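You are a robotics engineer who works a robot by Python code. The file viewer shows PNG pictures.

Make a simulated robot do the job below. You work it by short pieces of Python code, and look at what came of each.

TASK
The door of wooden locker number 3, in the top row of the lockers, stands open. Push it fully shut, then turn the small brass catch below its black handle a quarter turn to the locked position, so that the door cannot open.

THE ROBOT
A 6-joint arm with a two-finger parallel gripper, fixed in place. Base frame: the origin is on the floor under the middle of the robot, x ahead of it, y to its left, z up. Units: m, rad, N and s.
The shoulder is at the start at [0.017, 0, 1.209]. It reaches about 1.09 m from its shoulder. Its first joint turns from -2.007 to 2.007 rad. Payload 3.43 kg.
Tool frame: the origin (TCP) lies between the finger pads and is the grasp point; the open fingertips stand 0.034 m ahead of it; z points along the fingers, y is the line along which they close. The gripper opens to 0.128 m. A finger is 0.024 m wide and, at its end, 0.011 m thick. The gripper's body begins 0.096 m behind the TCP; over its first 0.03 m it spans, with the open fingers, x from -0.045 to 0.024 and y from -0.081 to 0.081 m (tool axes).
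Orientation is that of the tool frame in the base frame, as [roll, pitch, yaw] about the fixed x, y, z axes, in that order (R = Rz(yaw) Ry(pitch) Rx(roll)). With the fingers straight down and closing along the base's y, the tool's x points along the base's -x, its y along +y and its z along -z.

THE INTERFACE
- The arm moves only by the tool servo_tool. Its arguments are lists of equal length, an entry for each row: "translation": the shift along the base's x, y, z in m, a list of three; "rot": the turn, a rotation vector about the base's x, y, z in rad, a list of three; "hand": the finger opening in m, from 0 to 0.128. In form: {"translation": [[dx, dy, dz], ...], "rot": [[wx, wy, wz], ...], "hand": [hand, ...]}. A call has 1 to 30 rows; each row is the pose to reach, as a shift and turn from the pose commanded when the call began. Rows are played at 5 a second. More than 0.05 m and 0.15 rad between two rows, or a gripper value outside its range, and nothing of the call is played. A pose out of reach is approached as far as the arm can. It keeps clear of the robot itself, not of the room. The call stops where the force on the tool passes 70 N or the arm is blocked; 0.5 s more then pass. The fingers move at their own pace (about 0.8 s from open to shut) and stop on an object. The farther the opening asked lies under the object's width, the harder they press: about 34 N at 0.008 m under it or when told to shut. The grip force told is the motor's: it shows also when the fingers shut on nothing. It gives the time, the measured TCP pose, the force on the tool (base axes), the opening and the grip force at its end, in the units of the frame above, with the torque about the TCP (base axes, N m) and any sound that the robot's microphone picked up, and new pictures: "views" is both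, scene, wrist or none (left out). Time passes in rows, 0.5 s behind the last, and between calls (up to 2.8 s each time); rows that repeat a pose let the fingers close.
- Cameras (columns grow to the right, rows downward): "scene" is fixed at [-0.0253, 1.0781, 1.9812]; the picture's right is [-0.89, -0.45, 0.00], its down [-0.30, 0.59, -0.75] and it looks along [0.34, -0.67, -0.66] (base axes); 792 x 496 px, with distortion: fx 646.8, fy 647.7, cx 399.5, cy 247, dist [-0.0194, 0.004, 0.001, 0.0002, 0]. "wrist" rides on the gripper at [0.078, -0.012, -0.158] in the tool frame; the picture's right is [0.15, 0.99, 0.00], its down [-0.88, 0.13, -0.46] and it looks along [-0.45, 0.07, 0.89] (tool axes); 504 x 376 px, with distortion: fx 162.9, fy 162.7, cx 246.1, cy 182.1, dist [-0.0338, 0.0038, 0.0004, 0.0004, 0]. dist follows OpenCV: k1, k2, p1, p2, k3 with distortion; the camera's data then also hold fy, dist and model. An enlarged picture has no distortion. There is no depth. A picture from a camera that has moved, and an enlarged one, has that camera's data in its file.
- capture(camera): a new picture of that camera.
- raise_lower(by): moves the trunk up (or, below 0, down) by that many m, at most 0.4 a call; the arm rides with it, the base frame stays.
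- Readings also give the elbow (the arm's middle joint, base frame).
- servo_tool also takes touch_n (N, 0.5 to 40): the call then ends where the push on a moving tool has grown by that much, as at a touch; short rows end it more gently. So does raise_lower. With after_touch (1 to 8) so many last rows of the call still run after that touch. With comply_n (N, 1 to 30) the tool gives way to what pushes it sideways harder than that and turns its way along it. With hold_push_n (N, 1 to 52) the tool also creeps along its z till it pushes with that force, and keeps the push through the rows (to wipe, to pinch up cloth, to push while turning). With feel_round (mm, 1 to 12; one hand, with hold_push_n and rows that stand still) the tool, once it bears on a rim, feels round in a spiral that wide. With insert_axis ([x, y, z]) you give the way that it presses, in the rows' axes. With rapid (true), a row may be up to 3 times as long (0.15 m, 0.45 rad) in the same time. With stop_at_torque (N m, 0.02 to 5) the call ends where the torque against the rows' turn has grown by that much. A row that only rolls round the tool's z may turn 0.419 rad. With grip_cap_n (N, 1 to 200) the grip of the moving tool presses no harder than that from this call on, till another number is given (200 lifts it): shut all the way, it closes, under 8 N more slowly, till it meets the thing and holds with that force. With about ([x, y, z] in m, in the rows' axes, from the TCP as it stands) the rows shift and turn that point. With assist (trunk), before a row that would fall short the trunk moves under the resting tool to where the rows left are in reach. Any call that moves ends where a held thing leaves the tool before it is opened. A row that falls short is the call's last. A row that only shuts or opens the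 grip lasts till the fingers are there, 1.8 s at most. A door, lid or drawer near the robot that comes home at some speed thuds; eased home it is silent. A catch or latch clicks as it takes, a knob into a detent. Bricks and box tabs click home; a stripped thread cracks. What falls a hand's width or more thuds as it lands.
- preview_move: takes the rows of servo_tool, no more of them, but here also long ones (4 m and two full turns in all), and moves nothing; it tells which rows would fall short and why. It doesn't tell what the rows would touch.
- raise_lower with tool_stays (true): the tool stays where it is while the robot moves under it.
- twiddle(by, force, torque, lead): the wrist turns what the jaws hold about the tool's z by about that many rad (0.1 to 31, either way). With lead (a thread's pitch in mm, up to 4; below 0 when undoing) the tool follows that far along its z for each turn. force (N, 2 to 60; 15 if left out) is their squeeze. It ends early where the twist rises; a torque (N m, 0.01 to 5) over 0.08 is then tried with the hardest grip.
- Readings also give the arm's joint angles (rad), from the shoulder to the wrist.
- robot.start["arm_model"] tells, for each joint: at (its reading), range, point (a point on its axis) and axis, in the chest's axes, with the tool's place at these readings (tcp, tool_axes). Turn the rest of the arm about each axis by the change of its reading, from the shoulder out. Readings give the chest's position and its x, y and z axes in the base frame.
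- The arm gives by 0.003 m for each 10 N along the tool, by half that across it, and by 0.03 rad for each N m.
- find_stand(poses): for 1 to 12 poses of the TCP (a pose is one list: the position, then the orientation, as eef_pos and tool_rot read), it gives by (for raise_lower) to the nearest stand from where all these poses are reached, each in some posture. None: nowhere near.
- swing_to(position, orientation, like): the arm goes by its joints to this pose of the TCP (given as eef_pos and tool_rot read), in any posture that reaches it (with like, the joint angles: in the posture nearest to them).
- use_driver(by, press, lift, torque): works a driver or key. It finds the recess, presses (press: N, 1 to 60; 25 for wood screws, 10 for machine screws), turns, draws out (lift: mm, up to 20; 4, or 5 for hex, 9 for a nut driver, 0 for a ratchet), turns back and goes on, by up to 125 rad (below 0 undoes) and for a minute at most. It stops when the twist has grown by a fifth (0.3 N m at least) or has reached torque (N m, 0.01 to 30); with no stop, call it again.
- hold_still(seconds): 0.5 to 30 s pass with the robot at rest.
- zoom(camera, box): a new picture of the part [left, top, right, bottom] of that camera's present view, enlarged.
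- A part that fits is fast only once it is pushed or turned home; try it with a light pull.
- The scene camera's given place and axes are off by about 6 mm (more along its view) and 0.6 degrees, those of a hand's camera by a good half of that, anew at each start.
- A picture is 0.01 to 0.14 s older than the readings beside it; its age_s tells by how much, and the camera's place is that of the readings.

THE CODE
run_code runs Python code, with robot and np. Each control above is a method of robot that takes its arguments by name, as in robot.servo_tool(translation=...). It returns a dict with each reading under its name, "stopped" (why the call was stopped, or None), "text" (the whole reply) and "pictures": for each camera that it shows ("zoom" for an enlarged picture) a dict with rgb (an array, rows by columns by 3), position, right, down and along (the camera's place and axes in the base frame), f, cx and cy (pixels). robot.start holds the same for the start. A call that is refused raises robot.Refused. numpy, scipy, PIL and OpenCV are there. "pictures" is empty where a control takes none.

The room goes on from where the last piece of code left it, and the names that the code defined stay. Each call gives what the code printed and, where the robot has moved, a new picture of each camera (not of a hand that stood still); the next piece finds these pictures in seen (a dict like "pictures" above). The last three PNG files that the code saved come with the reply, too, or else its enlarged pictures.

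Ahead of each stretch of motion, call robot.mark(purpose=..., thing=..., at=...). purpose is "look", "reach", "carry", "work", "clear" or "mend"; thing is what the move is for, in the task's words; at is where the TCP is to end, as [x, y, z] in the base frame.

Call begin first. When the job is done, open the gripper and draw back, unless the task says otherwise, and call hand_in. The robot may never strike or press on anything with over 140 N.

Request:
begin()

```text
The code runs in /workdir/runs/start0.
time: 0.0
eef_pos: [0.1691, 0.3542, 1.5707]
tool_rot: [-3.141, 0.002, -3.14]
ft_force: [-0.2, 0.2, 0.7]
moment: [-0.01, 0.01, -0.01]
width: 0.1282
grasp_force: 0.1
joint angles: [-1.164, -0.075, 0.0, 1.278, 0.0, 1.941, 1.164]
elbow: [0.0187, 0.0088, 1.6312]
trunk travel left (down, up): [-0.724, 0.066]
chest position: [0.0163, 0.0014, 1.2092]
chest axes: [[1.0, -0.0002, 0.0], [0.0002, 1.0, -0.0001], [0.0, 0.0001, 1.0]]
at 0 s; pictures: scene, wrist
```

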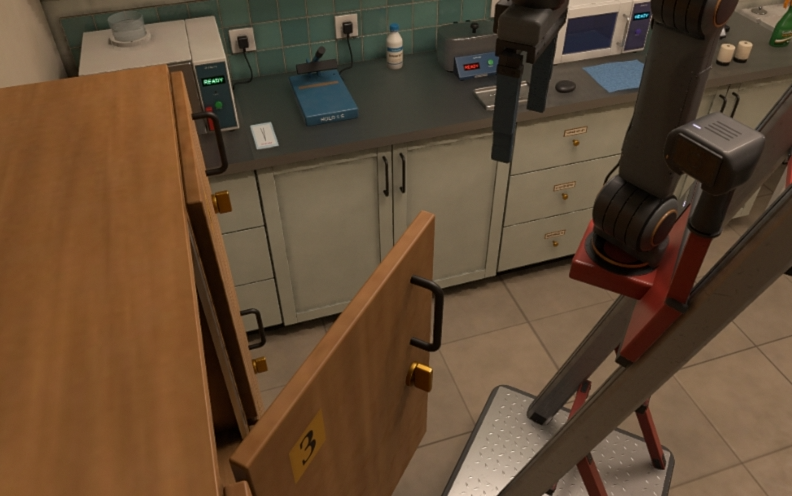

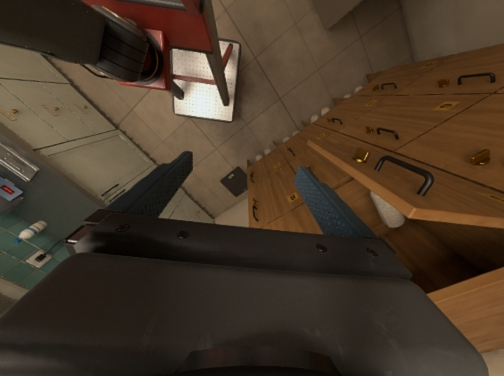

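```python
import numpy as np, cv2
from PIL import Image
print(robot.start.keys())
print(robot.start['arm_model'])
for k,p in robot.start['pictures'].items():
    print(k,{a:(b if a!='rgb' else b.shape) for a,b in p.items()})
S0=robot.start['pictures']['scene']; W0=robot.start['pictures']['wrist']
z1=robot.zoom(camera='scene',box=[360,190,500,410])
z2=robot.zoom(camera='wrist',box=[290,100,450,240])
z3=robot.zoom(camera='wrist',box=[240,20,504,320])
print(z1['text'])
print({a:(b if a!='rgb' else b.shape) for a,b in z1['pictures']['zoom'].items()})
```

```text
dict_keys(['stopped', 'text', 'time', 'eef_pos', 'tool_rot', 'ft_force', 'moment', 'width', 'grasp_force', 'joint angles', 'elbow', 'trunk travel left (down, up)', 'chest position', 'chest axes', 'pictures', 'arm_model'])
{'at': [-1.16413, -0.07592, 0.0, 1.27688, -0.00017, 1.94046, 1.16396], 'range': [[-1.95477, 1.95477], [-0.31416, 2.70526], [0.0, 0.0], [0.03491, 2.56563], [-2.86234, 2.86234], [-2.00713, 2.00713], [-3.00197, 3.00197]], 'point': [[0.0, -0.0001, -0.0999], [0.0, -0.0001, 0.0001], [-0.0037, -0.0089, 0.1257], [0.0037, 0.0083, 0.422], [0.0474, 0.1097, 0.5089], [0.1527, 0.3543, 0.6121], [0.1527, 0.3543, 0.5421]], 'axis': [[0.0, 0.0001, -1.0], [-0.9184, 0.3956, 0.0001], [0.0, 0.0, 0.0], [-0.9184, 0.3956, 0.0001], [0.3689, 0.8563, 0.3614], [-0.9184, 0.3957, -0.0001], [0.0002, 0.0, -1.0]], 'slides': [False, False, False, False, False, False, False], 'tcp': [0.1528, 0.3543, 0.3611], 'tool_axes': [[-1.0, -0.0001, -0.0002], [-0.0001, 1.0, 0.0], [0.0002, 0.0, -1.0]]}
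scene {'position': array([-0.0253,  1.0781,  1.9812]), 'right': array([-0.8921, -0.4518,  0.    ]), 'down': array([-0.2995,  0.5914, -0.7487]), 'along': array([ 0.3383, -0.6679, -0.6629]), 'f': 646.8, 'cx': 399.5, 'cy': 247.0, 'fy': 647.7, 'dist': array([-0.0194,  0.004 ,  0.001 ,  0.0002,  0.    ]), 'model': 'radial', 'age_s': 0.094, 'rgb': (496, 792, 3)}
wrist {'position': array([0.0906, 0.3434, 1.7282]), 'right': array([-0.1465,  0.9892,  0.0013]), 'down': array([0.8806, 0.1298, 0.4556]), 'along': array([ 0.4505,  0.068 , -0.8902]), 'f': 162.9, 'cx': 246.1, 'cy': 182.1, 'fy': 162.7, 'dist': array([-0.0338,  0.0038,  0.0004,  0.0004,  0.    ]), 'model': 'radial', 'age_s': 0.027, 'rgb': (376, 504, 3)}
2.27 times; it has an f, cx and cy of its own
{'position': array([-0.0253,  1.0781,  1.9812]), 'right': array([-0.8921, -0.4518,  0.    ]), 'down': array([-0.2995,  0.5914, -0.7487]), 'along': array([ 0.3383, -0.6679, -0.6629]), 'f': 1465.4, 'cx': 326.8, 'cy': 129.1, 'age_s': 0.094, 'rgb': (498, 792, 3)}
at 0 s; pictures: 002_zoom.png, 003_zoom.png, 004_zoom.png
```

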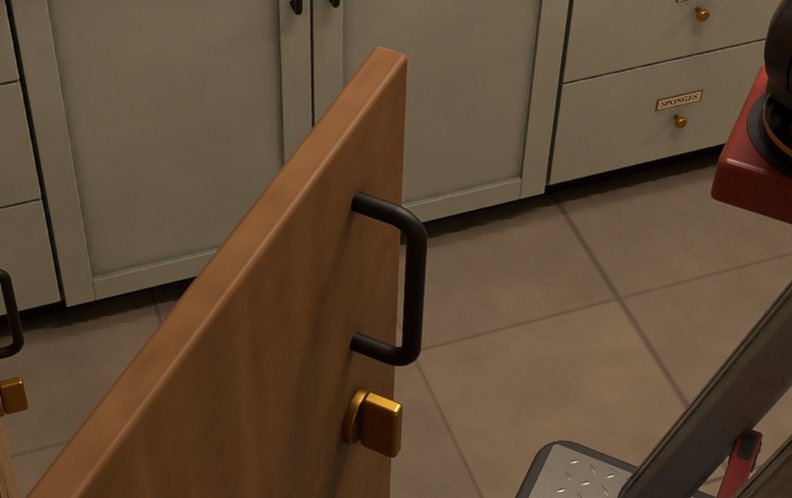

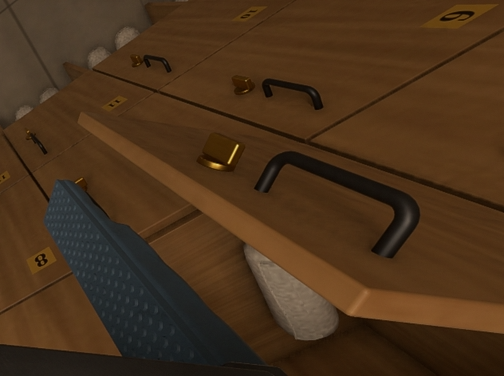

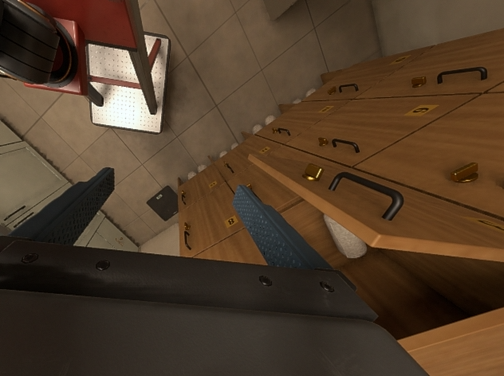

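```python
Z={}
def zz(name,cam,box):
    r=robot.zoom(camera=cam,box=box); p=r['pictures']['zoom']; Z[name]=p
    Image.fromarray(p['rgb']).save(name+'.png'); print(name,p['f'],p['cx'],p['cy'],p['rgb'].shape); return p
Z['z1']=z1['pictures']['zoom'];Z['z2']=z2['pictures']['zoom'];Z['z3']=z3['pictures']['zoom']
zz('a','scene',[150,320,430,496])
zz('b','scene',[100,40,380,230])
zz('c','wrist',[400,110,504,310])
```

```text
a 1821.6 706.0 -205.2 (498, 792, 3)
b 1684.0 813.9 542.2 (498, 792, 3)
c 285.1 11.1 135.7 (376, 504, 3)
at 0 s; pictures: a.png, b.png, c.png
```

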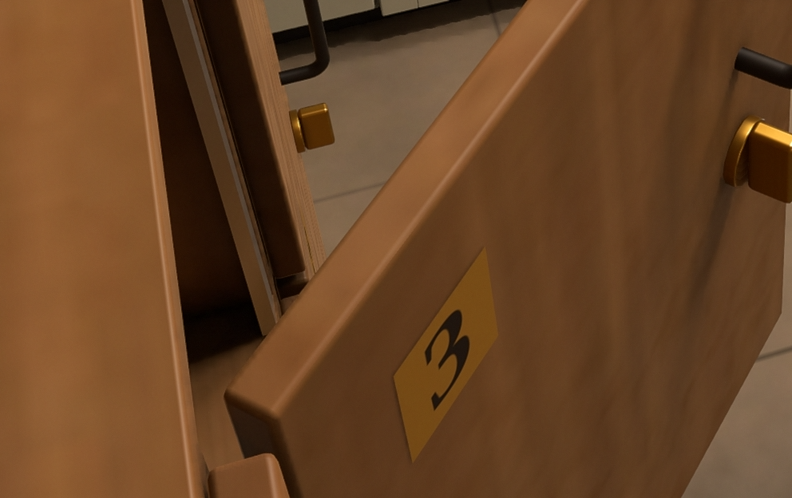

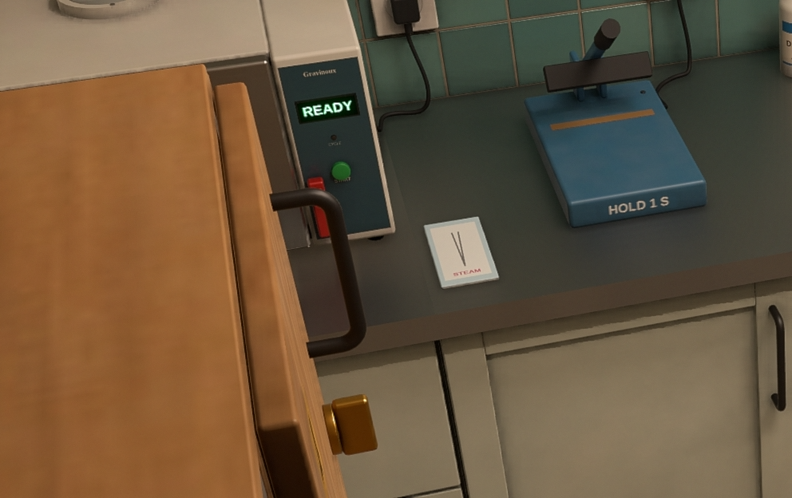

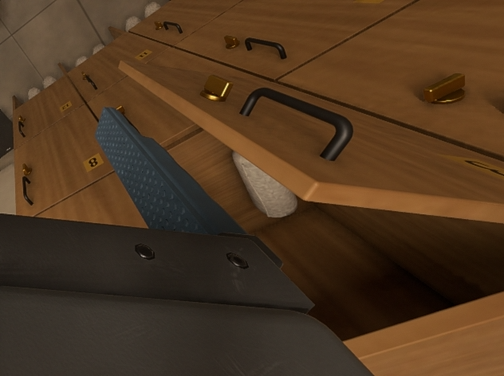

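```python
np.set_printoptions(precision=4,suppress=True)
def ray(p,uv):
    if 'dist' in p and p['dist'] is not None:
        K=np.array([[p['f'],0,p['cx']],[0,p.get('fy',p['f']),p['cy']],[0,0,1]])
        x,y=cv2.undistortPoints(np.array([[uv]],float),K,np.array(p['dist'],float))[0,0]
    else:
        x=(uv[0]-p['cx'])/p['f'];y=(uv[1]-p['cy'])/p['f']
    d=x*np.array(p['right'])+y*np.array(p['down'])+np.array(p['along'])
    return np.array(p['position']),d/np.linalg.norm(d)
def tri(*obs):
    A=np.zeros((3,3));b=np.zeros(3);rs=[ray(*o) for o in obs]
    for o,d in rs:
        M=np.eye(3)-np.outer(d,d);A+=M;b+=M@o
    X=np.linalg.solve(A,b)
    return X,[round(float(np.linalg.norm(np.cross(X-o,d))),4) for o,d in rs]
def proj(p,X):
    X=np.atleast_2d(X)-np.array(p['position'])
    c=np.c_[X@np.array(p['right']),X@np.array(p['down']),X@np.array(p['along'])]
    K=np.array([[p['f'],0,p['cx']],[0,p.get('fy',p['f']),p['cy']],[0,0,1]])
    return cv2.projectPoints(c,np.zeros(3),np.zeros(3),K,np.array(p.get('dist',np.zeros(5)),float))[0][:,0]
def onz(p,uv,z):
    o,d=ray(p,uv);return o+d*(z-o[2])/d[2]
for n,a,b in [('top outer',('z1',(405,57)),('z2',(366,290))),('top inner',('z1',(379,47)),('z2',(351,315))),('h up',('z1',(356,202)),('z2',(383,252))),('h low',('z1',(355,342)),('z2',(262,189))),('catch base',('z1',(352,417)),('z2',(217,163))),('catch tip top',('z1',(399,405)),('z2',(242,141))),('catch tip bot',('z1',(396,455)),('z2',(211,133))),('bot',('a',(781,313)),('z2',(81,113)))]:
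    print(n,*tri((Z[a[0]],a[1]),(Z[b[0]],b[1])))
```

```text
top outer [0.1833 0.5871 1.5552] [0.0007, 0.0007]
top inner [0.1974 0.5868 1.5566] [0.0015, 0.0015]
h up [0.1803 0.6428 1.5105] [0.0001, 0.0001]
h low [0.1802 0.6414 1.4108] [0.0003, 0.0003]
catch base [0.1797 0.6423 1.3501] [0.0008, 0.0008]
catch tip top [0.1535 0.6386 1.3707] [0.0018, 0.0018]
catch tip bot [0.1556 0.6391 1.3283] [0.0002, 0.0002]
bot [0.1837 0.5826 1.1439] [0.0021, 0.0021]
at 0 s; pictures: none, as the robot has not moved
```

```python
for z in (1.556,):
  for n,im,uv in [('hinge outer','a',(277,416)),('hinge inner','a',(226,393)),('door2 outer','a',(274,455)),('door2 inner','a',(210,472)),('door4 far outer','b',(246,84)),('door4 far inner','b',(216,86)),('door4 hinge outer','b',(298,424)),('door4 hinge inner','b',(259,430)),('cab far','b',(205,65)),('cab mid','b',(262,480)),('cab near','a',(198,490))]:
    print(n,onz(Z[im],uv,z))
zz('d','wrist',[455,135,504,180])
zz('e','wrist',[340,135,385,175])
zz('f','scene',[390,350,450,400])
```

```text
hinge outer [0.1813 0.9115 1.556 ]
hinge inner [0.197  0.9122 1.556 ]
door2 outer [0.1756 0.9204 1.556 ]
door2 inner [0.187  0.9313 1.556 ]
door4 far outer [0.642  0.4517 1.556 ]
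door4 far inner [0.6551 0.461  1.556 ]
door4 hinge outer [0.4154 0.6803 1.556 ]
door4 hinge inner [0.4271 0.6908 1.556 ]
cab far [0.6782 0.4441 1.556 ]
cab mid [0.4042 0.7155 1.556 ]
cab near [0.1866 0.9364 1.556 ]
d 1267.5 -1673.4 394.3 (376, 504, 3)
e 1486.5 -831.0 442.2 (376, 504, 3)
f 6445.1 191.9 -1024.9 (498, 792, 3)
at 0 s; pictures: d.png, e.png, f.png
```

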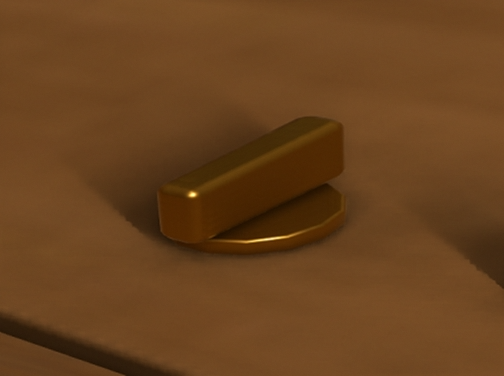

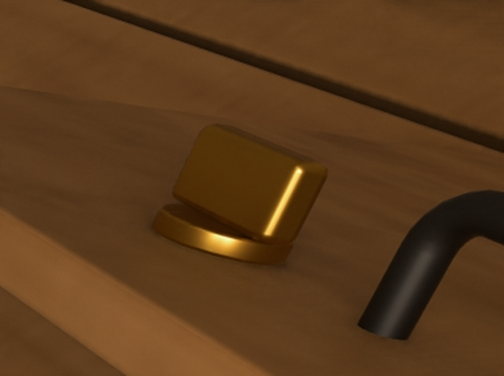

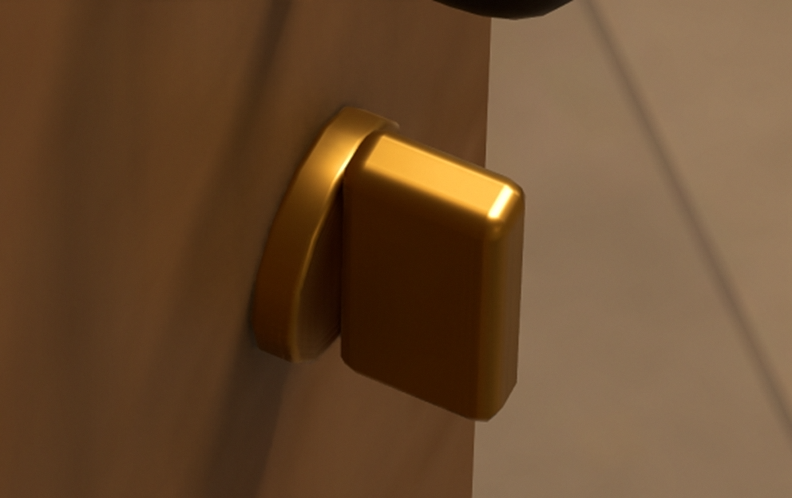

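```python
from scipy.spatial.transform import Rotation as Rot
from scipy.optimize import least_squares
AM=robot.start['arm_model']; q0=np.array(AM['at']); CH=np.array(robot.start['chest position'])
def fk(q,pts=False):
    R=np.eye(3);t=np.zeros(3);P=[]
    for i in range(7):
        a=np.array(AM['axis'][i]);p=np.array(AM['point'][i])
        P.append(R@p+t+CH)
        if np.linalg.norm(a)<.5: continue
        Ri=Rot.from_rotvec(a/np.linalg.norm(a)*(q[i]-q0[i])).as_matrix()
        t=R@(p-Ri@p)+t;R=R@Ri
    pos=R@np.array(AM['tcp'])+t+CH;Rt=R@np.array(AM['tool_axes']).T
    return (pos,Rt,np.array(P)) if pts else (pos,Rt)
idx=[0,1,3,4,5,6]
def ik(pos,R,seed):
    def f(x):
        q=np.zeros(7);q[idx]=x;p,Rt=fk(q)
        return np.r_[p-pos,0.3*Rot.from_matrix(Rt@R.T).as_rotvec()]
    s=least_squares(f,np.array(seed)[idx]);q=np.zeros(7);q[idx]=s.x;return q,np.linalg.norm(s.fun)
def Rh(head,up=False):
    z=np.array([np.cos(head),np.sin(head),0]);x=np.array([0,0,1. if up else -1.]);return np.c_[x,np.cross(z,x),z]
for nm,p,h in [('pre',[0.10,0.62,1.28],45),('pre30',[0.10,0.63,1.28],30),('shut',[0.351,0.695,1.28],45),('catch',[0.345,0.689,1.35],45)]:
    for up,seed in [(False,[-1.4,.4,0,1.2,.7,-.8,-.5]),(False,[-1.4,.4,0,1.2,-2.2,.8,2.5]),(True,[-1.4,.4,0,1.2,-2.2,.8,-.5])]:
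        print(nm,up,*ik(np.array(p),Rh(np.radians(h),up),seed))
for uv in [(245,245),(335,330),(300,338)]:
    print([onz(Z['z2'],uv,z) for z in (1.15,1.2)])
zz('g','scene',[170,220,290,460])
zz('h','wrist',[310,140,400,210])
zz('i','scene',[440,0,792,330])
```

```text
pre False [-1.7803  0.3186  0.      2.1938  1.0872 -1.2446 -0.5479] 6.026448519330674e-09
pre False [-1.7805  0.3187  0.      2.1934 -2.0539  1.2445  2.5933] 1.9310323347956922e-11
pre True [-1.7805  0.3184  0.      2.1934 -2.0538  1.2444 -0.5486] 1.0979750317029637e-08
pre30 False [-1.8305  0.4395  0.      1.993   1.3684 -1.4002 -0.6916] 5.610192991752958e-09
pre30 False [-1.8307  0.4396  0.      1.9926 -1.7728  1.4001  2.4496] 6.111095236532126e-11
pre30 True [-1.8307  0.4394  0.      1.9925 -1.7728  1.4001 -0.6922] 2.0048544721243315e-10
shut False [-1.2752  0.473   0.      1.9352  0.6222 -0.939  -0.4007] 2.798946062225259e-09
shut False [-1.2755  0.4731  0.      1.9351 -2.5188  0.939   2.7405] 2.927361570378654e-10
shut True [-1.2755  0.4729  0.      1.935  -2.5186  0.9387 -0.4013] 4.5466428964722457e-10
catch False [-1.2827  0.3545  0.      1.916   0.7002 -0.8334 -0.5154] 3.004272545860731e-11
catch False [-1.283   0.3545  0.      1.9158 -2.4408  0.8334  2.6256] 1.6595826900245664e-12
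catch True [-1.283   0.3543  0.      1.9157 -2.4406  0.8332 -0.5162] 2.2835108183498567e-12
[array([0.3495, 0.9096, 1.15  ]), array([0.3271, 0.8607, 1.2   ])]
[array([0.4924, 1.1594, 1.15  ]), array([0.4577, 1.0889, 1.2   ])]
[array([0.5193, 1.1073, 1.15  ]), array([0.4822, 1.0412, 1.2   ])]
g 1340.2 748.1 56.0 (498, 792, 3)
h 849.7 -329.2 226.7 (376, 504, 3)
i 968.8 185.9 373.5 (498, 792, 3)
at 0 s; pictures: g.png, h.png, i.png
```

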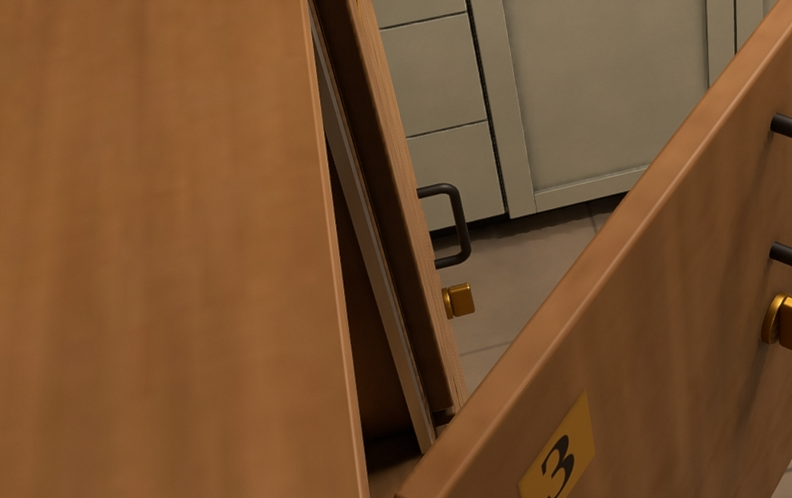

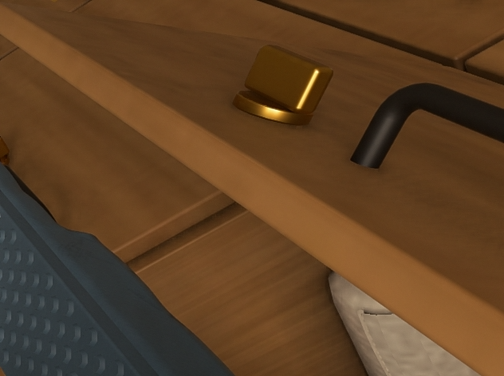

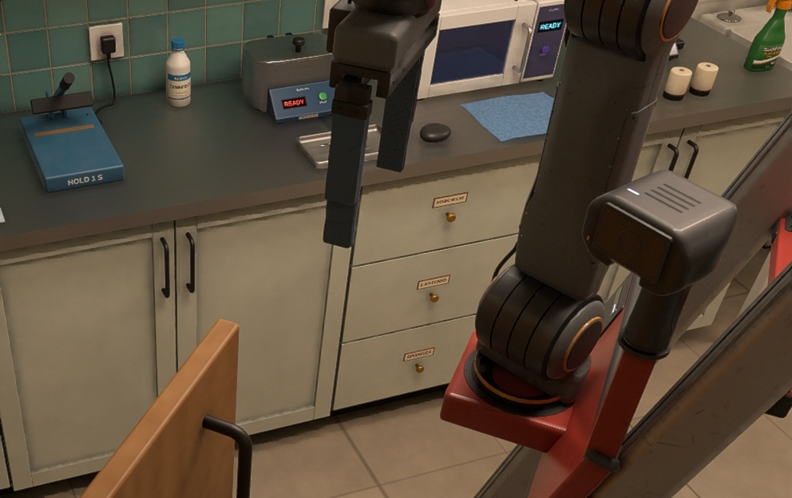

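```python
def pose(r): return np.array(r['eef_pos']),Rot.from_euler('xyz',r['tool_rot']).as_matrix()
p0,R0=fk(q0)
PRE=np.array([0.105,0.628,1.285])
qA,_=ik(PRE,Rh(np.radians(45),True),[-1.4,.4,0,1.2,-2.2,.8,-.5]);print(qA)
for s in np.linspace(0,1,11):
    p,R,P=fk(q0+(qA-q0)*s,True)
    print(round(s,1),p,'z',R[:,2],'cam',p+R@[.078,-.012,-.158],'wc',P[5])
N=22
ss=np.linspace(0,1,N+1)[1:]
def ease(t,a=.2):
    t=np.asarray(t);v=1/(1-a)
    return np.where(t<a,v*t*t/(2*a),np.where(t>1-a,1-v*(1-t)**2/(2*a),v*(t-a/2)))
ss=ease(ss)
T=[];W=[]
for s in ss:
    p,R=fk(q0+(qA-q0)*s);T.append((p-p0).tolist());W.append(Rot.from_matrix(R@R0.T).as_rotvec().tolist())
H=(0.128+(0.04-0.128)*np.minimum(1,ss*2)).tolist()
print(np.linalg.norm(np.diff(T,axis=0),axis=1).max(),max((Rot.from_rotvec(W[i+1])*Rot.from_rotvec(W[i]).inv()).magnitude() for i in range(N-1)))
print(robot.preview_move(translation=T,rot=W,hand=H)['text'])
```

```text
[-1.7662  0.3207  0.      2.1721 -2.0608  1.2279 -0.5622]
0.0 [0.1691 0.3557 1.5703] z [ 0.0002  0.     -1.    ] cam [0.0911 0.3437 1.7283] wc [0.169  0.3557 1.8213]
0.1 [0.2012 0.3686 1.5248] z [ 0.1628 -0.1254 -0.9786] cam [0.1016 0.3622 1.6705] wc [0.1603 0.4001 1.7705]
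0.2 [0.2302 0.3805 1.4877] z [ 0.3394 -0.2298 -0.9121] cam [0.1116 0.3741 1.6184] wc [0.1449 0.4381 1.7167]
0.3 [0.2545 0.3952 1.4594] z [ 0.5201 -0.2937 -0.802 ] cam [0.1211 0.3827 1.5745] wc [0.1239 0.4689 1.6607]
0.4 [0.272  0.4161 1.4387] z [ 0.6914 -0.301  -0.6568] cam [0.129  0.3924 1.5396] wc [0.0984 0.4916 1.6036]
0.5 [0.2799 0.445  1.4228] z [ 0.8366 -0.2427 -0.4911] cam [0.1326 0.4068 1.5126] wc [0.0699 0.5058 1.5461]
0.6 [0.2752 0.4815 1.408 ] z [ 0.9387 -0.1188 -0.3237] cam [0.1285 0.4279 1.4905] wc [0.0396 0.5113 1.4893]
0.7 [0.2556 0.5233 1.3901] z [ 0.9828  0.0607 -0.1746] cam [0.113  0.455  1.4688] wc [0.0089 0.508  1.4339]
0.8 [0.2199 0.5658 1.3652] z [ 0.959   0.2764 -0.0624] cam [0.0836 0.4845 1.4428] wc [-0.0208  0.4964  1.3809]
0.9 [0.1688 0.6029 1.3306] z [ 0.865   0.5017 -0.0016] cam [0.04   0.5103 1.4082] wc [-0.0483  0.4769  1.331 ]
1.0 [0.105 0.628 1.285] z [ 0.7071  0.7071 -0.    ] cam [-0.0152  0.5248  1.363 ] wc [-0.0725  0.4505  1.2851]
0.0413804849803952 0.24172410783679113
would fall short: row 16, 17, 18, 19, 20, 21, 22 (row 16: the arm would meet the robot's body; short by 0.037 m and 0.262 rad; the last pose is in reach with the trunk moved by -0.25 m; with assist the robot looks for a place from which the rows are in reach)
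at 0 s; pictures: scene, wrist
```

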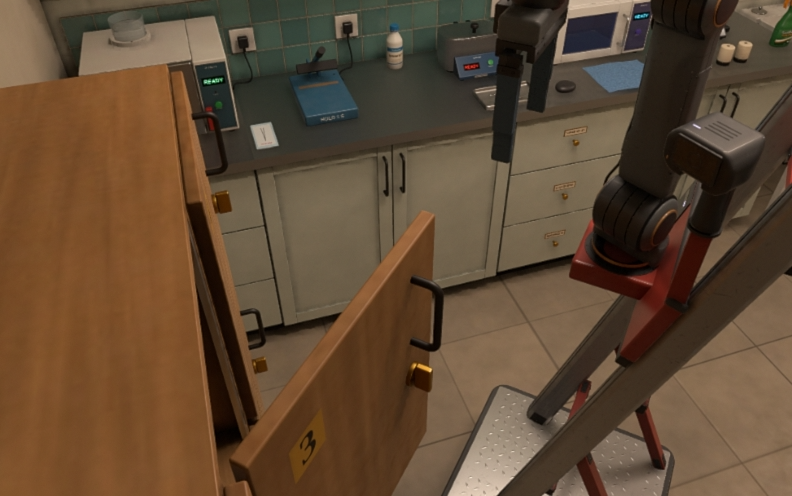

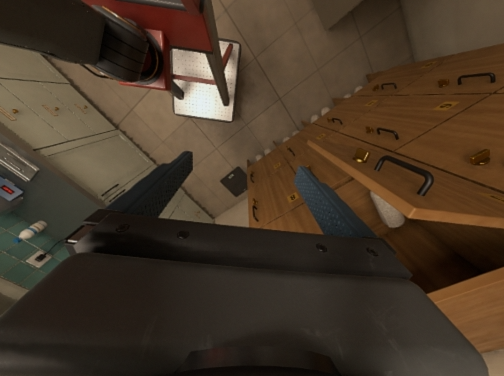

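```python
def Rhp(head,pitch,roll=0):
    h,p=np.radians([head,pitch])
    z=np.array([np.cos(h)*np.cos(p),np.sin(h)*np.cos(p),-np.sin(p)]);x=np.array([np.cos(h)*np.sin(p),np.sin(h)*np.sin(p),np.cos(p)])
    return np.c_[x,np.cross(z,x),z]@Rot.from_rotvec([0,0,np.radians(roll)]).as_matrix()
def rows(poses,pc,Rc):
    return [(p-pc).tolist() for p,R in poses],[Rot.from_matrix(R@Rc.T).as_rotvec().tolist() for p,R in poses]
def bez(P,s):
    P=[np.array(p,float) for p in P]
    while len(P)>1:P=[a+(b-a)*s for a,b in zip(P[:-1],P[1:])]
    return P[0]
def slerp(Ra,Rb,s): return Rot.from_rotvec(Rot.from_matrix(Rb@Ra.T).as_rotvec()*s).as_matrix()@Ra
for h,pt in [(45,30),(45,45),(55,20),(55,30),(55,40),(65,0),(65,15),(65,30)]:
    R1=Rhp(h,pt);tip=np.array([0.155,0.632,1.28]);p1=tip-R1@[0,0.031,0.034]
    poses=[(bez([p0,[0.12,0.45,1.40],p1],s),slerp(R0,R1,s)) for s in ss]
    q=q0
    for p,R in poses:q,_=ik(p,R,q)
    T,W=rows(poses,p0,R0)
    print(h,pt,p1,q,round(np.linalg.norm(W[-1]),2),robot.preview_move(translation=T,rot=W,hand=H)['text'])
```

```text
45 30 [0.1123 0.6331 1.297 ] [-1.6911  0.1595  0.      1.9887 -1.3862  0.7659  5.0266] 2.47 would fall short: row 14, 15, 16, 17, 18, 19, 20, 21, 22 (row 14: joint 6 at its end (1 is at the shoulder); short by 0.008 m and 0.052 rad; the last pose is in reach with the trunk moved by -0.1 m; with assist the robot looks for a place from which the rows are in reach)
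45 45 [0.1161 0.6369 1.304 ] [-1.6212  0.1685  0.      1.8251 -0.8613  0.7633  4.505 ] 2.42 would fall short: row 15, 16, 17, 18, 19, 20, 21, 22 (row 15: joint 6 at its end (1 is at the shoulder); short by 0.023 m and 0.157 rad; another posture of the arm reaches the last pose; with assist the robot looks for a place from which the rows are in reach)
55 20 [0.1113 0.6236 1.2916] [-1.6647  0.1105  0.      2.1762 -1.9054  0.7004  5.4224] 2.37 would fall short: row 11, 12, 13, 15, 16, 17, 18, 19, 20, 21, 22 (row 11: joint 2 at its end (1 is at the shoulder); short by 0.021 m and 0.14 rad; the last pose is in reach with the trunk moved by -0.15 m; with assist the robot looks for a place from which the rows are in reach)
55 30 [0.1127 0.6257 1.297 ] [-1.6342  0.0849  0.      2.0817 -1.5076  0.5725  5.0175] 2.32 would fall short: row 15, 16, 17, 18, 19, 20, 21, 22 (row 15: joint 6 at its end (1 is at the shoulder); short by 0.005 m and 0.035 rad; the last pose is in reach with the trunk moved by -0.1 m; with assist the robot looks for a place from which the rows are in reach)
55 40 [0.1147 0.6284 1.3019] [-1.5963  0.0921  0.      1.9663 -1.0204  0.5633  4.528 ] 2.28 would fall short: row 16, 17, 18, 19, 20, 21, 22 (row 16: joint 6 at its end (1 is at the shoulder); short by 0.023 m and 0.14 rad; another posture of the arm reaches the last pose; with assist the robot looks for a place from which the rows are in reach)
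65 0 [0.1125 0.6143 1.28  ] [-1.5967  0.2041  0.      2.3705  3.6752  1.0693 -0.2766] 2.36 would fall short: row 9, 10, 11, 12, 13, 14, 15, 16, 17, 18, 19, 20, 21, 22 (row 9: joint 2 at its end (1 is at the shoulder); short by 0.007 m and 0.052 rad; the last pose is in reach with the trunk moved by -0.3 m; with assist the robot looks for a place from which the rows are in reach)
65 15 [0.113  0.6153 1.2888] [-1.5853  0.072   0.      2.2951  0.7625 -0.6551  2.618 ] 2.26 would fall short: row 11, 12, 16, 17, 18, 19, 20, 21, 22 (row 11: joint 2 at its end (1 is at the shoulder); short by 0.008 m and 0.052 rad; the last pose is in reach with the trunk moved by -0.2 m; with assist the robot looks for a place from which the rows are in reach)
65 30 [0.1145 0.6184 1.297 ] [-1.5561  0.0251  0.      2.1519 -1.6812  0.3645  5.0512] 2.17 would fall short: row 17, 18, 19, 20, 21, 22 (row 17: joint 6 at its end (1 is at the shoulder); short by 0.016 m and 0.087 rad; the last pose is in reach with the trunk moved by -0.1 m; with assist the robot looks for a place from which the rows are in reach)
at 0 s; pictures: scene, wrist
```

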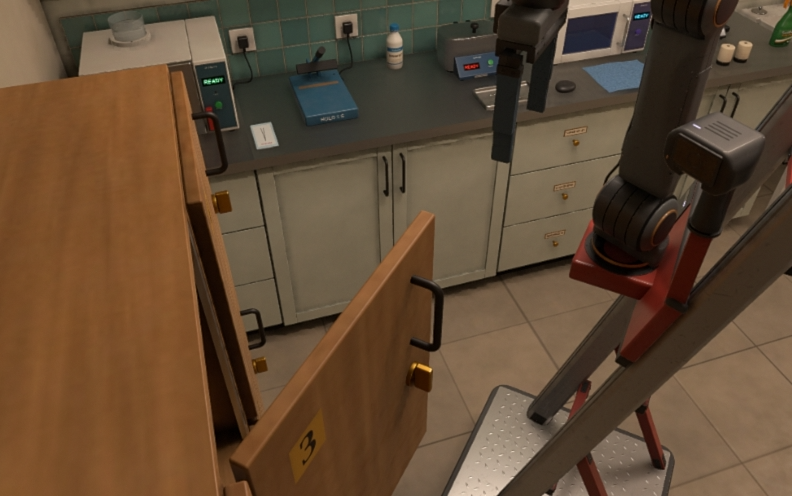

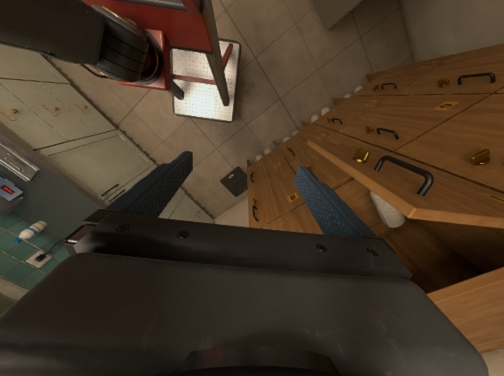

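```python
for h,pt in [(45,30),(45,40),(55,20),(55,30),(55,40),(60,25),(65,15),(65,30)]:
    R1=Rhp(h,pt);tip=np.array([0.155,0.632,1.28]);p1=tip-R1@[0,0.031,0.034]
    poses=[(bez([p0,[0.17,0.48,1.45],[0.11,0.54,1.31],p1],s),Rhp(-180+(h+180)*s,90+(pt-90)*s**3)) for s in ss]
    q=q0
    for p,R in poses:q,_=ik(p,R,q)
    T,W=rows(poses,p0,R0)
    print(h,pt,p1,q,robot.preview_move(translation=T,rot=W,hand=H)['text'])
```

```text
45 30 [0.1123 0.6331 1.297 ] [-1.6911  0.1595  0.      1.9887 -1.3862  0.7659 -1.2566] would fall short: row 17, 20, 21, 22 (row 17: the arm would meet the robot's body; short by 0.017 m and 5.777 rad; the last pose is in reach with the trunk moved by -0.1 m; with assist the robot looks for a place from which the rows are in reach)
45 40 [0.1147 0.6355 1.3019] [-1.6462  0.1586  0.      1.8839 -1.0339  0.7422 -1.608 ] would fall short: row 17 (row 17: the arm would meet the robot's body; short by 0.016 m and 5.568 rad; another posture of the arm reaches the last pose; with assist the robot looks for a place from which the rows are in reach)
55 20 [0.1113 0.6236 1.2916] [-1.6647  0.1105  0.      2.1762 -1.9054  0.7004 -0.8608] would fall short: row 16, 19, 20, 21, 22 (row 16: the arm would meet the robot's body; short by 0.016 m and 5.306 rad; the last pose is in reach with the trunk moved by -0.15 m; with assist the robot looks for a place from which the rows are in reach)
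55 30 [0.1127 0.6257 1.297 ] [-1.6342  0.0849  0.      2.0817 -1.5076  0.5725 -1.2657] would fall short: row 16, 17, 18, 19, 20, 21, 22 (row 16: joint 6 at its end (1 is at the shoulder); short by 0.005 m and 1.588 rad; the last pose is in reach with the trunk moved by -0.1 m; with assist the robot looks for a place from which the rows are in reach)
55 40 [0.1147 0.6284 1.3019] [-1.5963  0.0921  0.      1.9663 -1.0204  0.5633 -1.7552] would fall short: row 16, 17, 18, 19, 20, 21, 22 (row 16: joint 6 at its end (1 is at the shoulder); short by 0.005 m and 1.571 rad; another posture of the arm reaches the last pose; with assist the robot looks for a place from which the rows are in reach)
60 25 [0.1127 0.6208 1.2944] [-1.612   0.06    0.      2.1721 -1.8454  0.5281 -0.9937] would fall short: row 16, 17, 18, 19, 20, 21, 22 (row 16: joint 6 at its end (1 is at the shoulder); short by 0.006 m and 1.518 rad; the last pose is in reach with the trunk moved by -0.15 m; with assist the robot looks for a place from which the rows are in reach)
65 15 [0.113  0.6153 1.2888] [-1.5857  0.072   0.      2.2949 -2.3781  0.6551 -0.5243] would fall short: row 16, 18, 19, 20, 21, 22 (row 16: the arm would meet the robot's body; short by 0.014 m and 5.044 rad; the last pose is in reach with the trunk moved by -0.2 m; with assist the robot looks for a place from which the rows are in reach)
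65 30 [0.1145 0.6184 1.297 ] [-1.5561  0.0251  0.      2.1519 -1.6812  0.3645 -1.232 ] would fall short: row 16, 17, 18, 19, 20, 21, 22 (row 16: joint 6 at its end (1 is at the shoulder); short by 0.005 m and 1.431 rad; the last pose is in reach with the trunk moved by -0.1 m; with assist the robot looks for a place from which the rows are in reach)
at 0 s; pictures: scene, wrist
```

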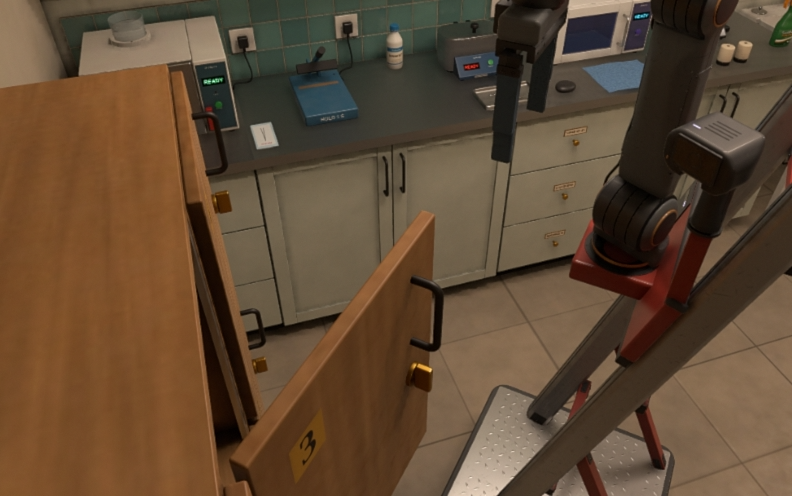

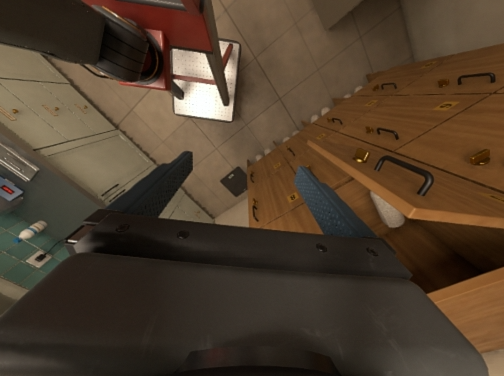

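```python
def rows(poses,pc,Rc):
    T=[(p-pc).tolist() for p,R in poses];W=[];prev=np.zeros(3)
    for p,R in poses:
        w=Rot.from_matrix(R@Rc.T).as_rotvec();a=np.linalg.norm(w)
        if a>1e-6:
            w2=w*(a-2*np.pi)/a
            if np.linalg.norm(w2-prev)<np.linalg.norm(w-prev):w=w2
        W.append(w.tolist());prev=w
    return T,W
for h,pt,zt in [(45,30,1.29),(45,35,1.29),(45,40,1.29),(50,30,1.29),(50,35,1.29),(55,25,1.29),(55,30,1.29),(55,35,1.29),(55,40,1.29),(60,25,1.29),(60,30,1.29)]:
    R1=Rhp(h,pt);tip=np.array([0.155,0.632,zt]);p1=tip-R1@[0,0.031,0.034]
    poses=[(bez([p0,[0.17,0.48,1.45],[0.11,0.54,1.33],p1],s),Rhp(-180+(h+180)*s,90+(pt-90)*s**3)) for s in ss]
    q=q0
    for p,R in poses:q,_=ik(p,R,q)
    T,W=rows(poses,p0,R0)
    print(h,pt,p1,q,robot.preview_move(translation=T,rot=W,hand=H)['text'][:130])
```

```text
45 30 [0.1123 0.6331 1.307 ] [-1.6911  0.1485  0.      1.9762 -1.3623  0.7705 -1.2898] would fall short: row 20, 21, 22 (row 20: the arm would meet the robot's body; short by 0.004 m and 0.052 rad; the last pose is in
45 35 [0.1134 0.6342 1.3095] [-1.6696  0.1458  0.      1.925  -1.1888  0.7514 -1.4627] every row is in reach
45 40 [0.1147 0.6355 1.3119] [-1.6462  0.1501  0.      1.8693 -1.0127  0.7543 -1.637 ] every row is in reach
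50 30 [0.1123 0.6294 1.307 ] [-1.6653  0.1094  0.      2.0252 -1.4135  0.6744 -1.3016] would fall short: row 20, 21, 22 (row 20: the arm would meet the robot's body; short by 0.007 m and 0.105 rad; the last pose is in
50 35 [0.1134 0.6306 1.3095] [-1.6452  0.1086  0.      1.9712 -1.211   0.657  -1.5044] would fall short: row 21, 22 (row 21: the arm would meet the robot's body; short by 0.002 m and 0.052 rad; the last pose is in rea
55 25 [0.1119 0.6245 1.3044] [-1.6506  0.0803  0.      2.1201 -1.691   0.6206 -1.0872] would fall short: row 19, 20, 21, 22 (row 19: the arm would meet the robot's body; short by 0.005 m and 0.105 rad; the last pose i
55 30 [0.1127 0.6257 1.307 ] [-1.6342  0.0733  0.      2.0689 -1.4698  0.5745 -1.3107] would fall short: row 20, 21, 22 (row 20: the arm would meet the robot's body; short by 0.008 m and 0.209 rad; the last pose is in
55 35 [0.1136 0.627  1.3095] [-1.6159  0.0743  0.      2.0125 -1.2275  0.5592 -1.5541] would fall short: row 21, 22 (row 21: the arm would meet the robot's body; short by 0.004 m and 0.07 rad; the last pose is in reac
55 40 [0.1147 0.6284 1.3119] [-1.5963  0.0831  0.      1.9514 -0.9891  0.576  -1.7923] every row is in reach
60 25 [0.1127 0.6208 1.3044] [-1.612   0.0466  0.      2.1602 -1.8029  0.5218 -1.0429] would fall short: row 19, 20, 21, 22 (row 19: the arm would meet the robot's body; short by 0.007 m and 0.192 rad; the last pose i
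60 30 [0.1134 0.622  1.307 ] [-1.5977  0.0409  0.      2.1069 -1.5344  0.4704 -1.3137] would fall short: row 20, 21, 22 (row 20: the arm would meet the robot's body; short by 0.009 m and 0.227 rad; the last pose is in
at 0 s; pictures: scene, wrist
```

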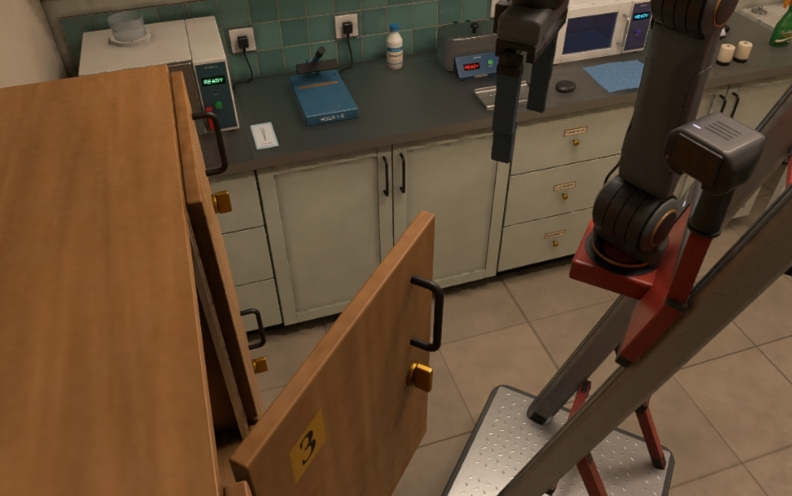

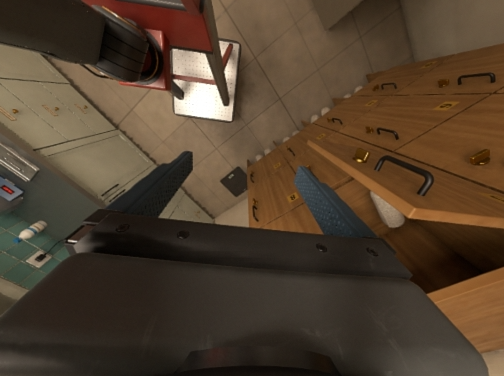

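```python
for uv in [(290,325),(500,272),(760,215),(792,420),(792,300),(500,388),(672,455)]: print('scene floor',uv,onz(S0,uv,0))
for uv in [(328,30),(365,0),(318,0),(225,0),(405,60),(232,120),(240,42),(172,112),(120,130),(60,70)]: print('wrist floor',uv,onz(W0,uv,0))
CH0=CH.copy()
for dz in (-.28,-.32,-.35,-.38,-.4):
    CH=CH0+[0,0,dz]
    for nm,p,h in [('pre',[0.105,0.628,1.285],45),('shut',[0.351,0.695,1.285],45),('catch',[0.345,0.689,1.35],45)]:
        print(dz,nm,ik(np.array(p),Rh(np.radians(h)),[-1.4,.1,0,1.5,-1.3,.8,1.2])[0])
CH=CH0.copy()
print(proj(S0,[[0.425,0.70,1.35]]))
p=zz('j','scene',[180,270,260,400])
Image.fromarray((255*(p['rgb']/255.)**0.5).astype('uint8')).save('j.png')
zz('k','wrist',[100,0,300,140])
zz('l','scene',[440,200,792,496])
```

```text
scene floor (290, 325) [ 1.1674 -0.2902  0.    ]
scene floor (500, 272) [ 0.5133 -0.9704 -0.    ]
scene floor (760, 215) [-0.49   -1.9333 -0.    ]
scene floor (792, 420) [-0.684  -0.7224 -0.    ]
scene floor (792, 300) [-0.6572 -1.371  -0.    ]
scene floor (500, 388) [ 0.2969 -0.3835  0.    ]
scene floor (672, 455) [-0.3225 -0.3866  0.    ]
wrist floor (328, 30) [-0.5324  0.937   0.    ]
wrist floor (365, 0) [-0.7606  1.1614  0.    ]
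wrist floor (318, 0) [-0.6976  0.7952  0.    ]
wrist floor (225, 0) [-0.5867  0.079   0.    ]
wrist floor (405, 60) [-0.4526  1.6957  0.    ]
wrist floor (232, 120) [0.2938 0.2331 0.    ]
wrist floor (240, 42) [-0.3395  0.2298  0.    ]
wrist floor (172, 112) [ 0.3019 -0.3624  0.    ]
wrist floor (120, 130) [ 0.5515 -0.9173  0.    ]
wrist floor (60, 70) [ 0.0702 -1.3818  0.    ]
-0.28 pre [-1.7662 -0.0006  0.      1.822  -1.7352  1.0015  1.8697]
-0.28 shut [-1.2755  0.1919  0.      1.5922 -1.9485  0.5309  2.0021]
-0.28 catch [-1.283   0.167   0.      1.4695 -1.6912  0.5014  1.708 ]
-0.32 pre [-1.7662 -0.0106  0.      1.7375 -1.6745  0.9888  1.7581]
-0.32 shut [-1.2755  0.1852  0.      1.5057 -1.7917  0.5033  1.8219]
-0.32 catch [-1.2829  0.1751  0.      1.3641 -1.5127  0.4983  1.5048]
-0.35 pre [-1.7662 -0.0123  0.      1.6682 -1.6276  0.9831  1.6732]
-0.35 shut [-1.2754  0.1861  0.      1.4334 -1.6618  0.4922  1.6741]
-0.35 catch [-1.2829  0.1882  0.      1.2753 -1.376   0.5079  1.3488]
-0.38 pre [-1.7662 -0.0089  0.      1.5933 -1.5798  0.9807  1.5873]
-0.38 shut [-1.2754  0.1926  0.      1.3536 -1.5248  0.4905  1.5188]
-0.38 catch [-1.2829  0.2083  0.      1.1759 -1.2414  0.5285  1.194 ]
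-0.4 pre [-1.7662 -0.0036  0.      1.5399 -1.5476  0.9811  1.5293]
-0.4 shut [-1.2754  0.2003  0.      1.2958 -1.4317  0.4951  1.4131]
-0.4 catch [-1.2829  0.2262  0.      1.1023 -1.1546  0.5487  1.0929]
[[218.4291 336.6808]]
j 2475.5 1084.3 -87.8 (498, 792, 3)
k 387.7 370.1 469.4 (376, 504, 3)
l 1082.1 115.1 79.3 (498, 792, 3)
at 0 s; pictures: j.png, k.png, l.png
```

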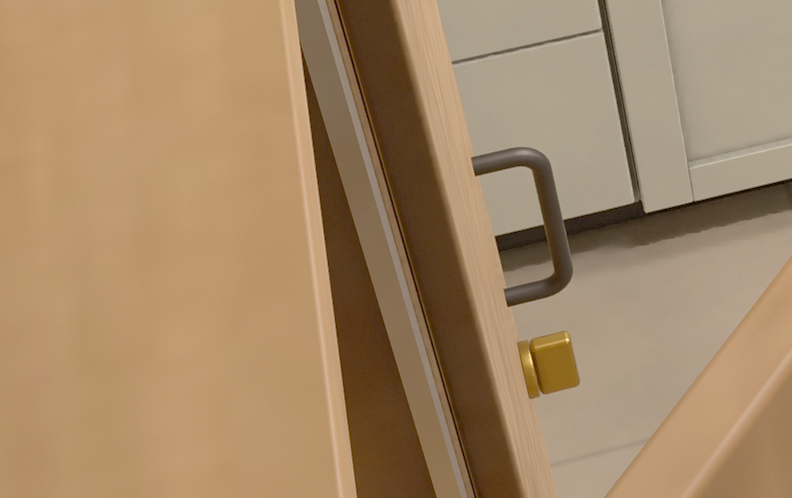

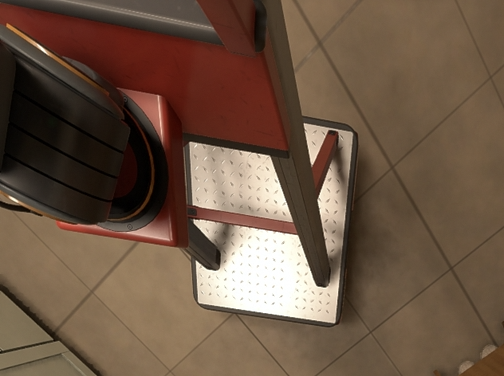

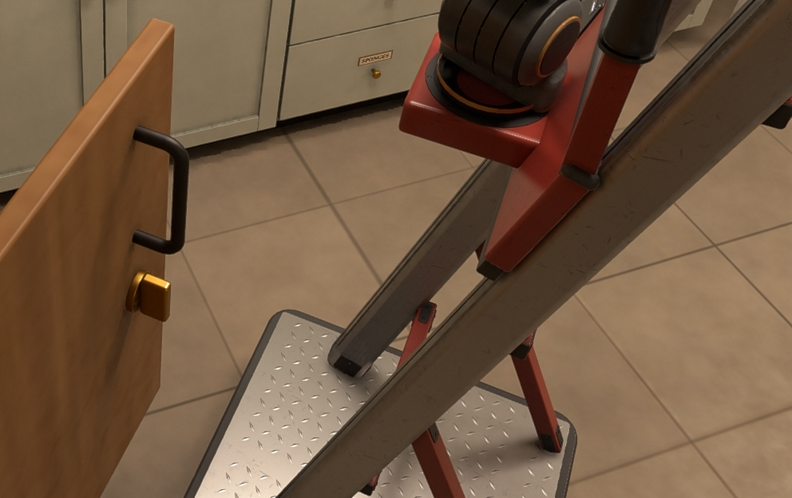

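```python
for im,a,b in [('l',(280,496),(480,280)),('l',(330,350),(490,160)),('l',(375,485),(792,95)),('k',(283,0),(330,280))]:
    n=np.cross(ray(Z[im],a)[1],ray(Z[im],b)[1]);print(n[2]/n[0])
def eul(R): return Rot.from_matrix(R).as_euler('xyz').tolist()
for h in (45,55,65):
  for up in (0,180):
    R1=Rhp(h,0,up)
    print(h,up,robot.find_stand(poses=[[0.11,0.62,1.285]+eul(R1),[0.351,0.695,1.285]+eul(Rhp(45,0,up)),[0.345,0.689,1.35]+eul(Rhp(45,0,up)),[0.345,0.689,1.35]+eul(Rhp(45,0,up+90))])['text'])
```

```text
0.2652654194175894
0.2800268187505465
0.26279948029688116
0.33067132725228215
solution.py:74: UserWarning: Gimbal lock detected. Setting third angle to zero since it is not possible to uniquely determine all angles.
45 0 by: -0.3
45 180 by: -0.3
55 0 by: -0.3
55 180 by: -0.3
65 0 by: -0.3
65 180 by: -0.3
at 0 s; pictures: scene, wrist
```

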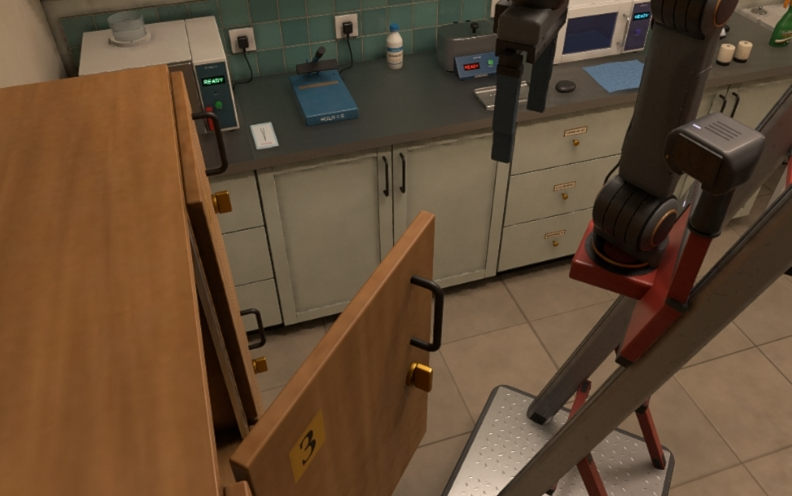

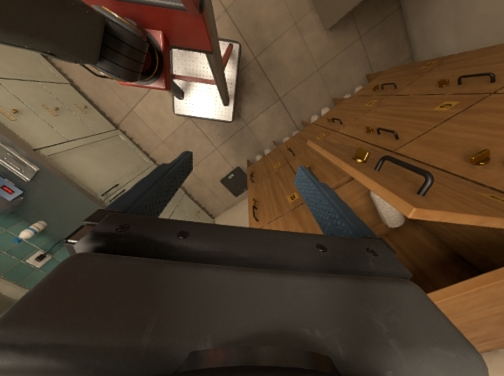

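```python
for dz in (-.3,-.33,-.35,-.38):
    CH=CH0+[-.268*dz,0,dz]
    for nm,p,h in [('pre45',[0.11,0.628,1.285],45),('pre55',[0.11,0.622,1.285],55),('shut',[0.351,0.695,1.285],45),('back',[0.318,0.662,1.35],45),('catch',[0.345,0.689,1.35],45)]:
        print(dz,nm,ik(np.array(p),Rh(np.radians(h)),[-1.4,.1,0,1.5,-1.3,.8,1.2])[0])
dz=-.35;CH=CH0+[-.268*dz,0,dz]
ps=p0+[0,0,dz];q,_=ik(ps,R0,q0);print(q)
for s in np.linspace(0,1,11):
    p=bez([ps,[0.10,0.5,1.28],[0.11,0.625,1.285]],s);R=slerp(R0,Rh(np.radians(50)),s);q,_=ik(p,R,q);print(p,q)
CH=CH0.copy()
```

```text
-0.3 pre45 [-1.9214  0.0413  0.      1.7273 -1.6617  1.145   1.7884]
-0.3 pre55 [-1.876  -0.0604  0.      1.8379 -1.727   0.9323  1.8294]
-0.3 shut [-1.4234  0.1448  0.      1.6041 -1.8053  0.6589  1.8644]
-0.3 back [-1.4806  0.0543  0.      1.5581 -1.6206  0.6962  1.6358]
-0.3 catch [-1.4331  0.1274  0.      1.4713 -1.6076  0.6482  1.6171]
-0.33 pre45 [-1.9371  0.0434  0.      1.6536 -1.6267  1.1552  1.7089]
-0.33 pre55 [-1.8935 -0.0597  0.      1.766  -1.6703  0.9403  1.7388]
-0.33 shut [-1.4386  0.1388  0.      1.5404 -1.7111  0.6607  1.7479]
-0.33 back [-1.4972  0.0595  0.      1.4808 -1.5353  0.7122  1.5241]
-0.33 catch [-1.4486  0.1327  0.      1.3933 -1.5135  0.6644  1.4981]
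-0.35 pre45 [-1.9475  0.0478  0.      1.6012 -1.6045  1.1633  1.6561]
-0.35 pre55 [-1.9051 -0.0563  0.      1.715  -1.634   0.9479  1.6792]
-0.35 shut [-1.4488  0.1377  0.      1.4942 -1.6488  0.6657  1.67  ]
-0.35 back [-1.5082  0.0661  0.      1.4251 -1.4808  0.7263  1.4508]
-0.35 catch [-1.459   0.1397  0.      1.3366 -1.453   0.679   1.42  ]
-0.38 pre45 [-1.9629  0.0591  0.      1.5169 -1.5729  1.1774  1.5766]
-0.38 pre55 [-1.9223 -0.0467  0.      1.6337 -1.582   0.9623  1.5907]
-0.38 shut [-1.4642  0.1408  0.      1.4191 -1.5573  0.6788  1.5535]
-0.38 back [-1.5248  0.0814  0.      1.3344 -1.4029  0.7523  1.3429]
-0.38 catch [-1.4746  0.1558  0.      1.2434 -1.3664  0.7067  1.3048]
[-1.4062 -0.1387  0.      1.339  -0.0002  1.9412  1.4061]
[0.1691 0.3557 1.2203] [-1.4062 -0.1387  0.      1.339  -0.0002  1.9412  1.4061]
[0.1561 0.3844 1.2317] [-1.5436 -0.1156  0.      1.295  -0.1488  1.8814  1.4239]
[0.1446 0.4126 1.242 ] [-1.6648 -0.0922  0.      1.27   -0.3042  1.8196  1.4303]
[0.1348 0.4405 1.2512] [-1.767  -0.0714  0.      1.2664 -0.4603  1.7509  1.4294]
[0.1265 0.4681 1.2593] [-1.8489 -0.0551  0.      1.2846 -0.6135  1.6721  1.4266]
[0.1198 0.4952 1.2663] [-1.9104 -0.0438  0.      1.3228 -0.7634  1.5825  1.4276]
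[0.1147 0.5219 1.2722] [-1.9519 -0.0366  0.      1.3775 -0.9123  1.4831  1.4376]
[0.1111 0.5483 1.2771] [-1.974  -0.0318  0.      1.444  -1.065   1.3763  1.4613]
[0.1092 0.5742 1.2808] [-1.9772 -0.0269  0.      1.5172 -1.2279  1.266   1.5036]
[0.1088 0.5998 1.2835] [-1.962  -0.0193  0.      1.5915 -1.4093  1.1574  1.5704]
[0.11  0.625 1.285] [-1.9291 -0.0058  0.      1.6611 -1.6184  1.0583  1.6679]
at 0 s; pictures: none, as the robot has not moved
```

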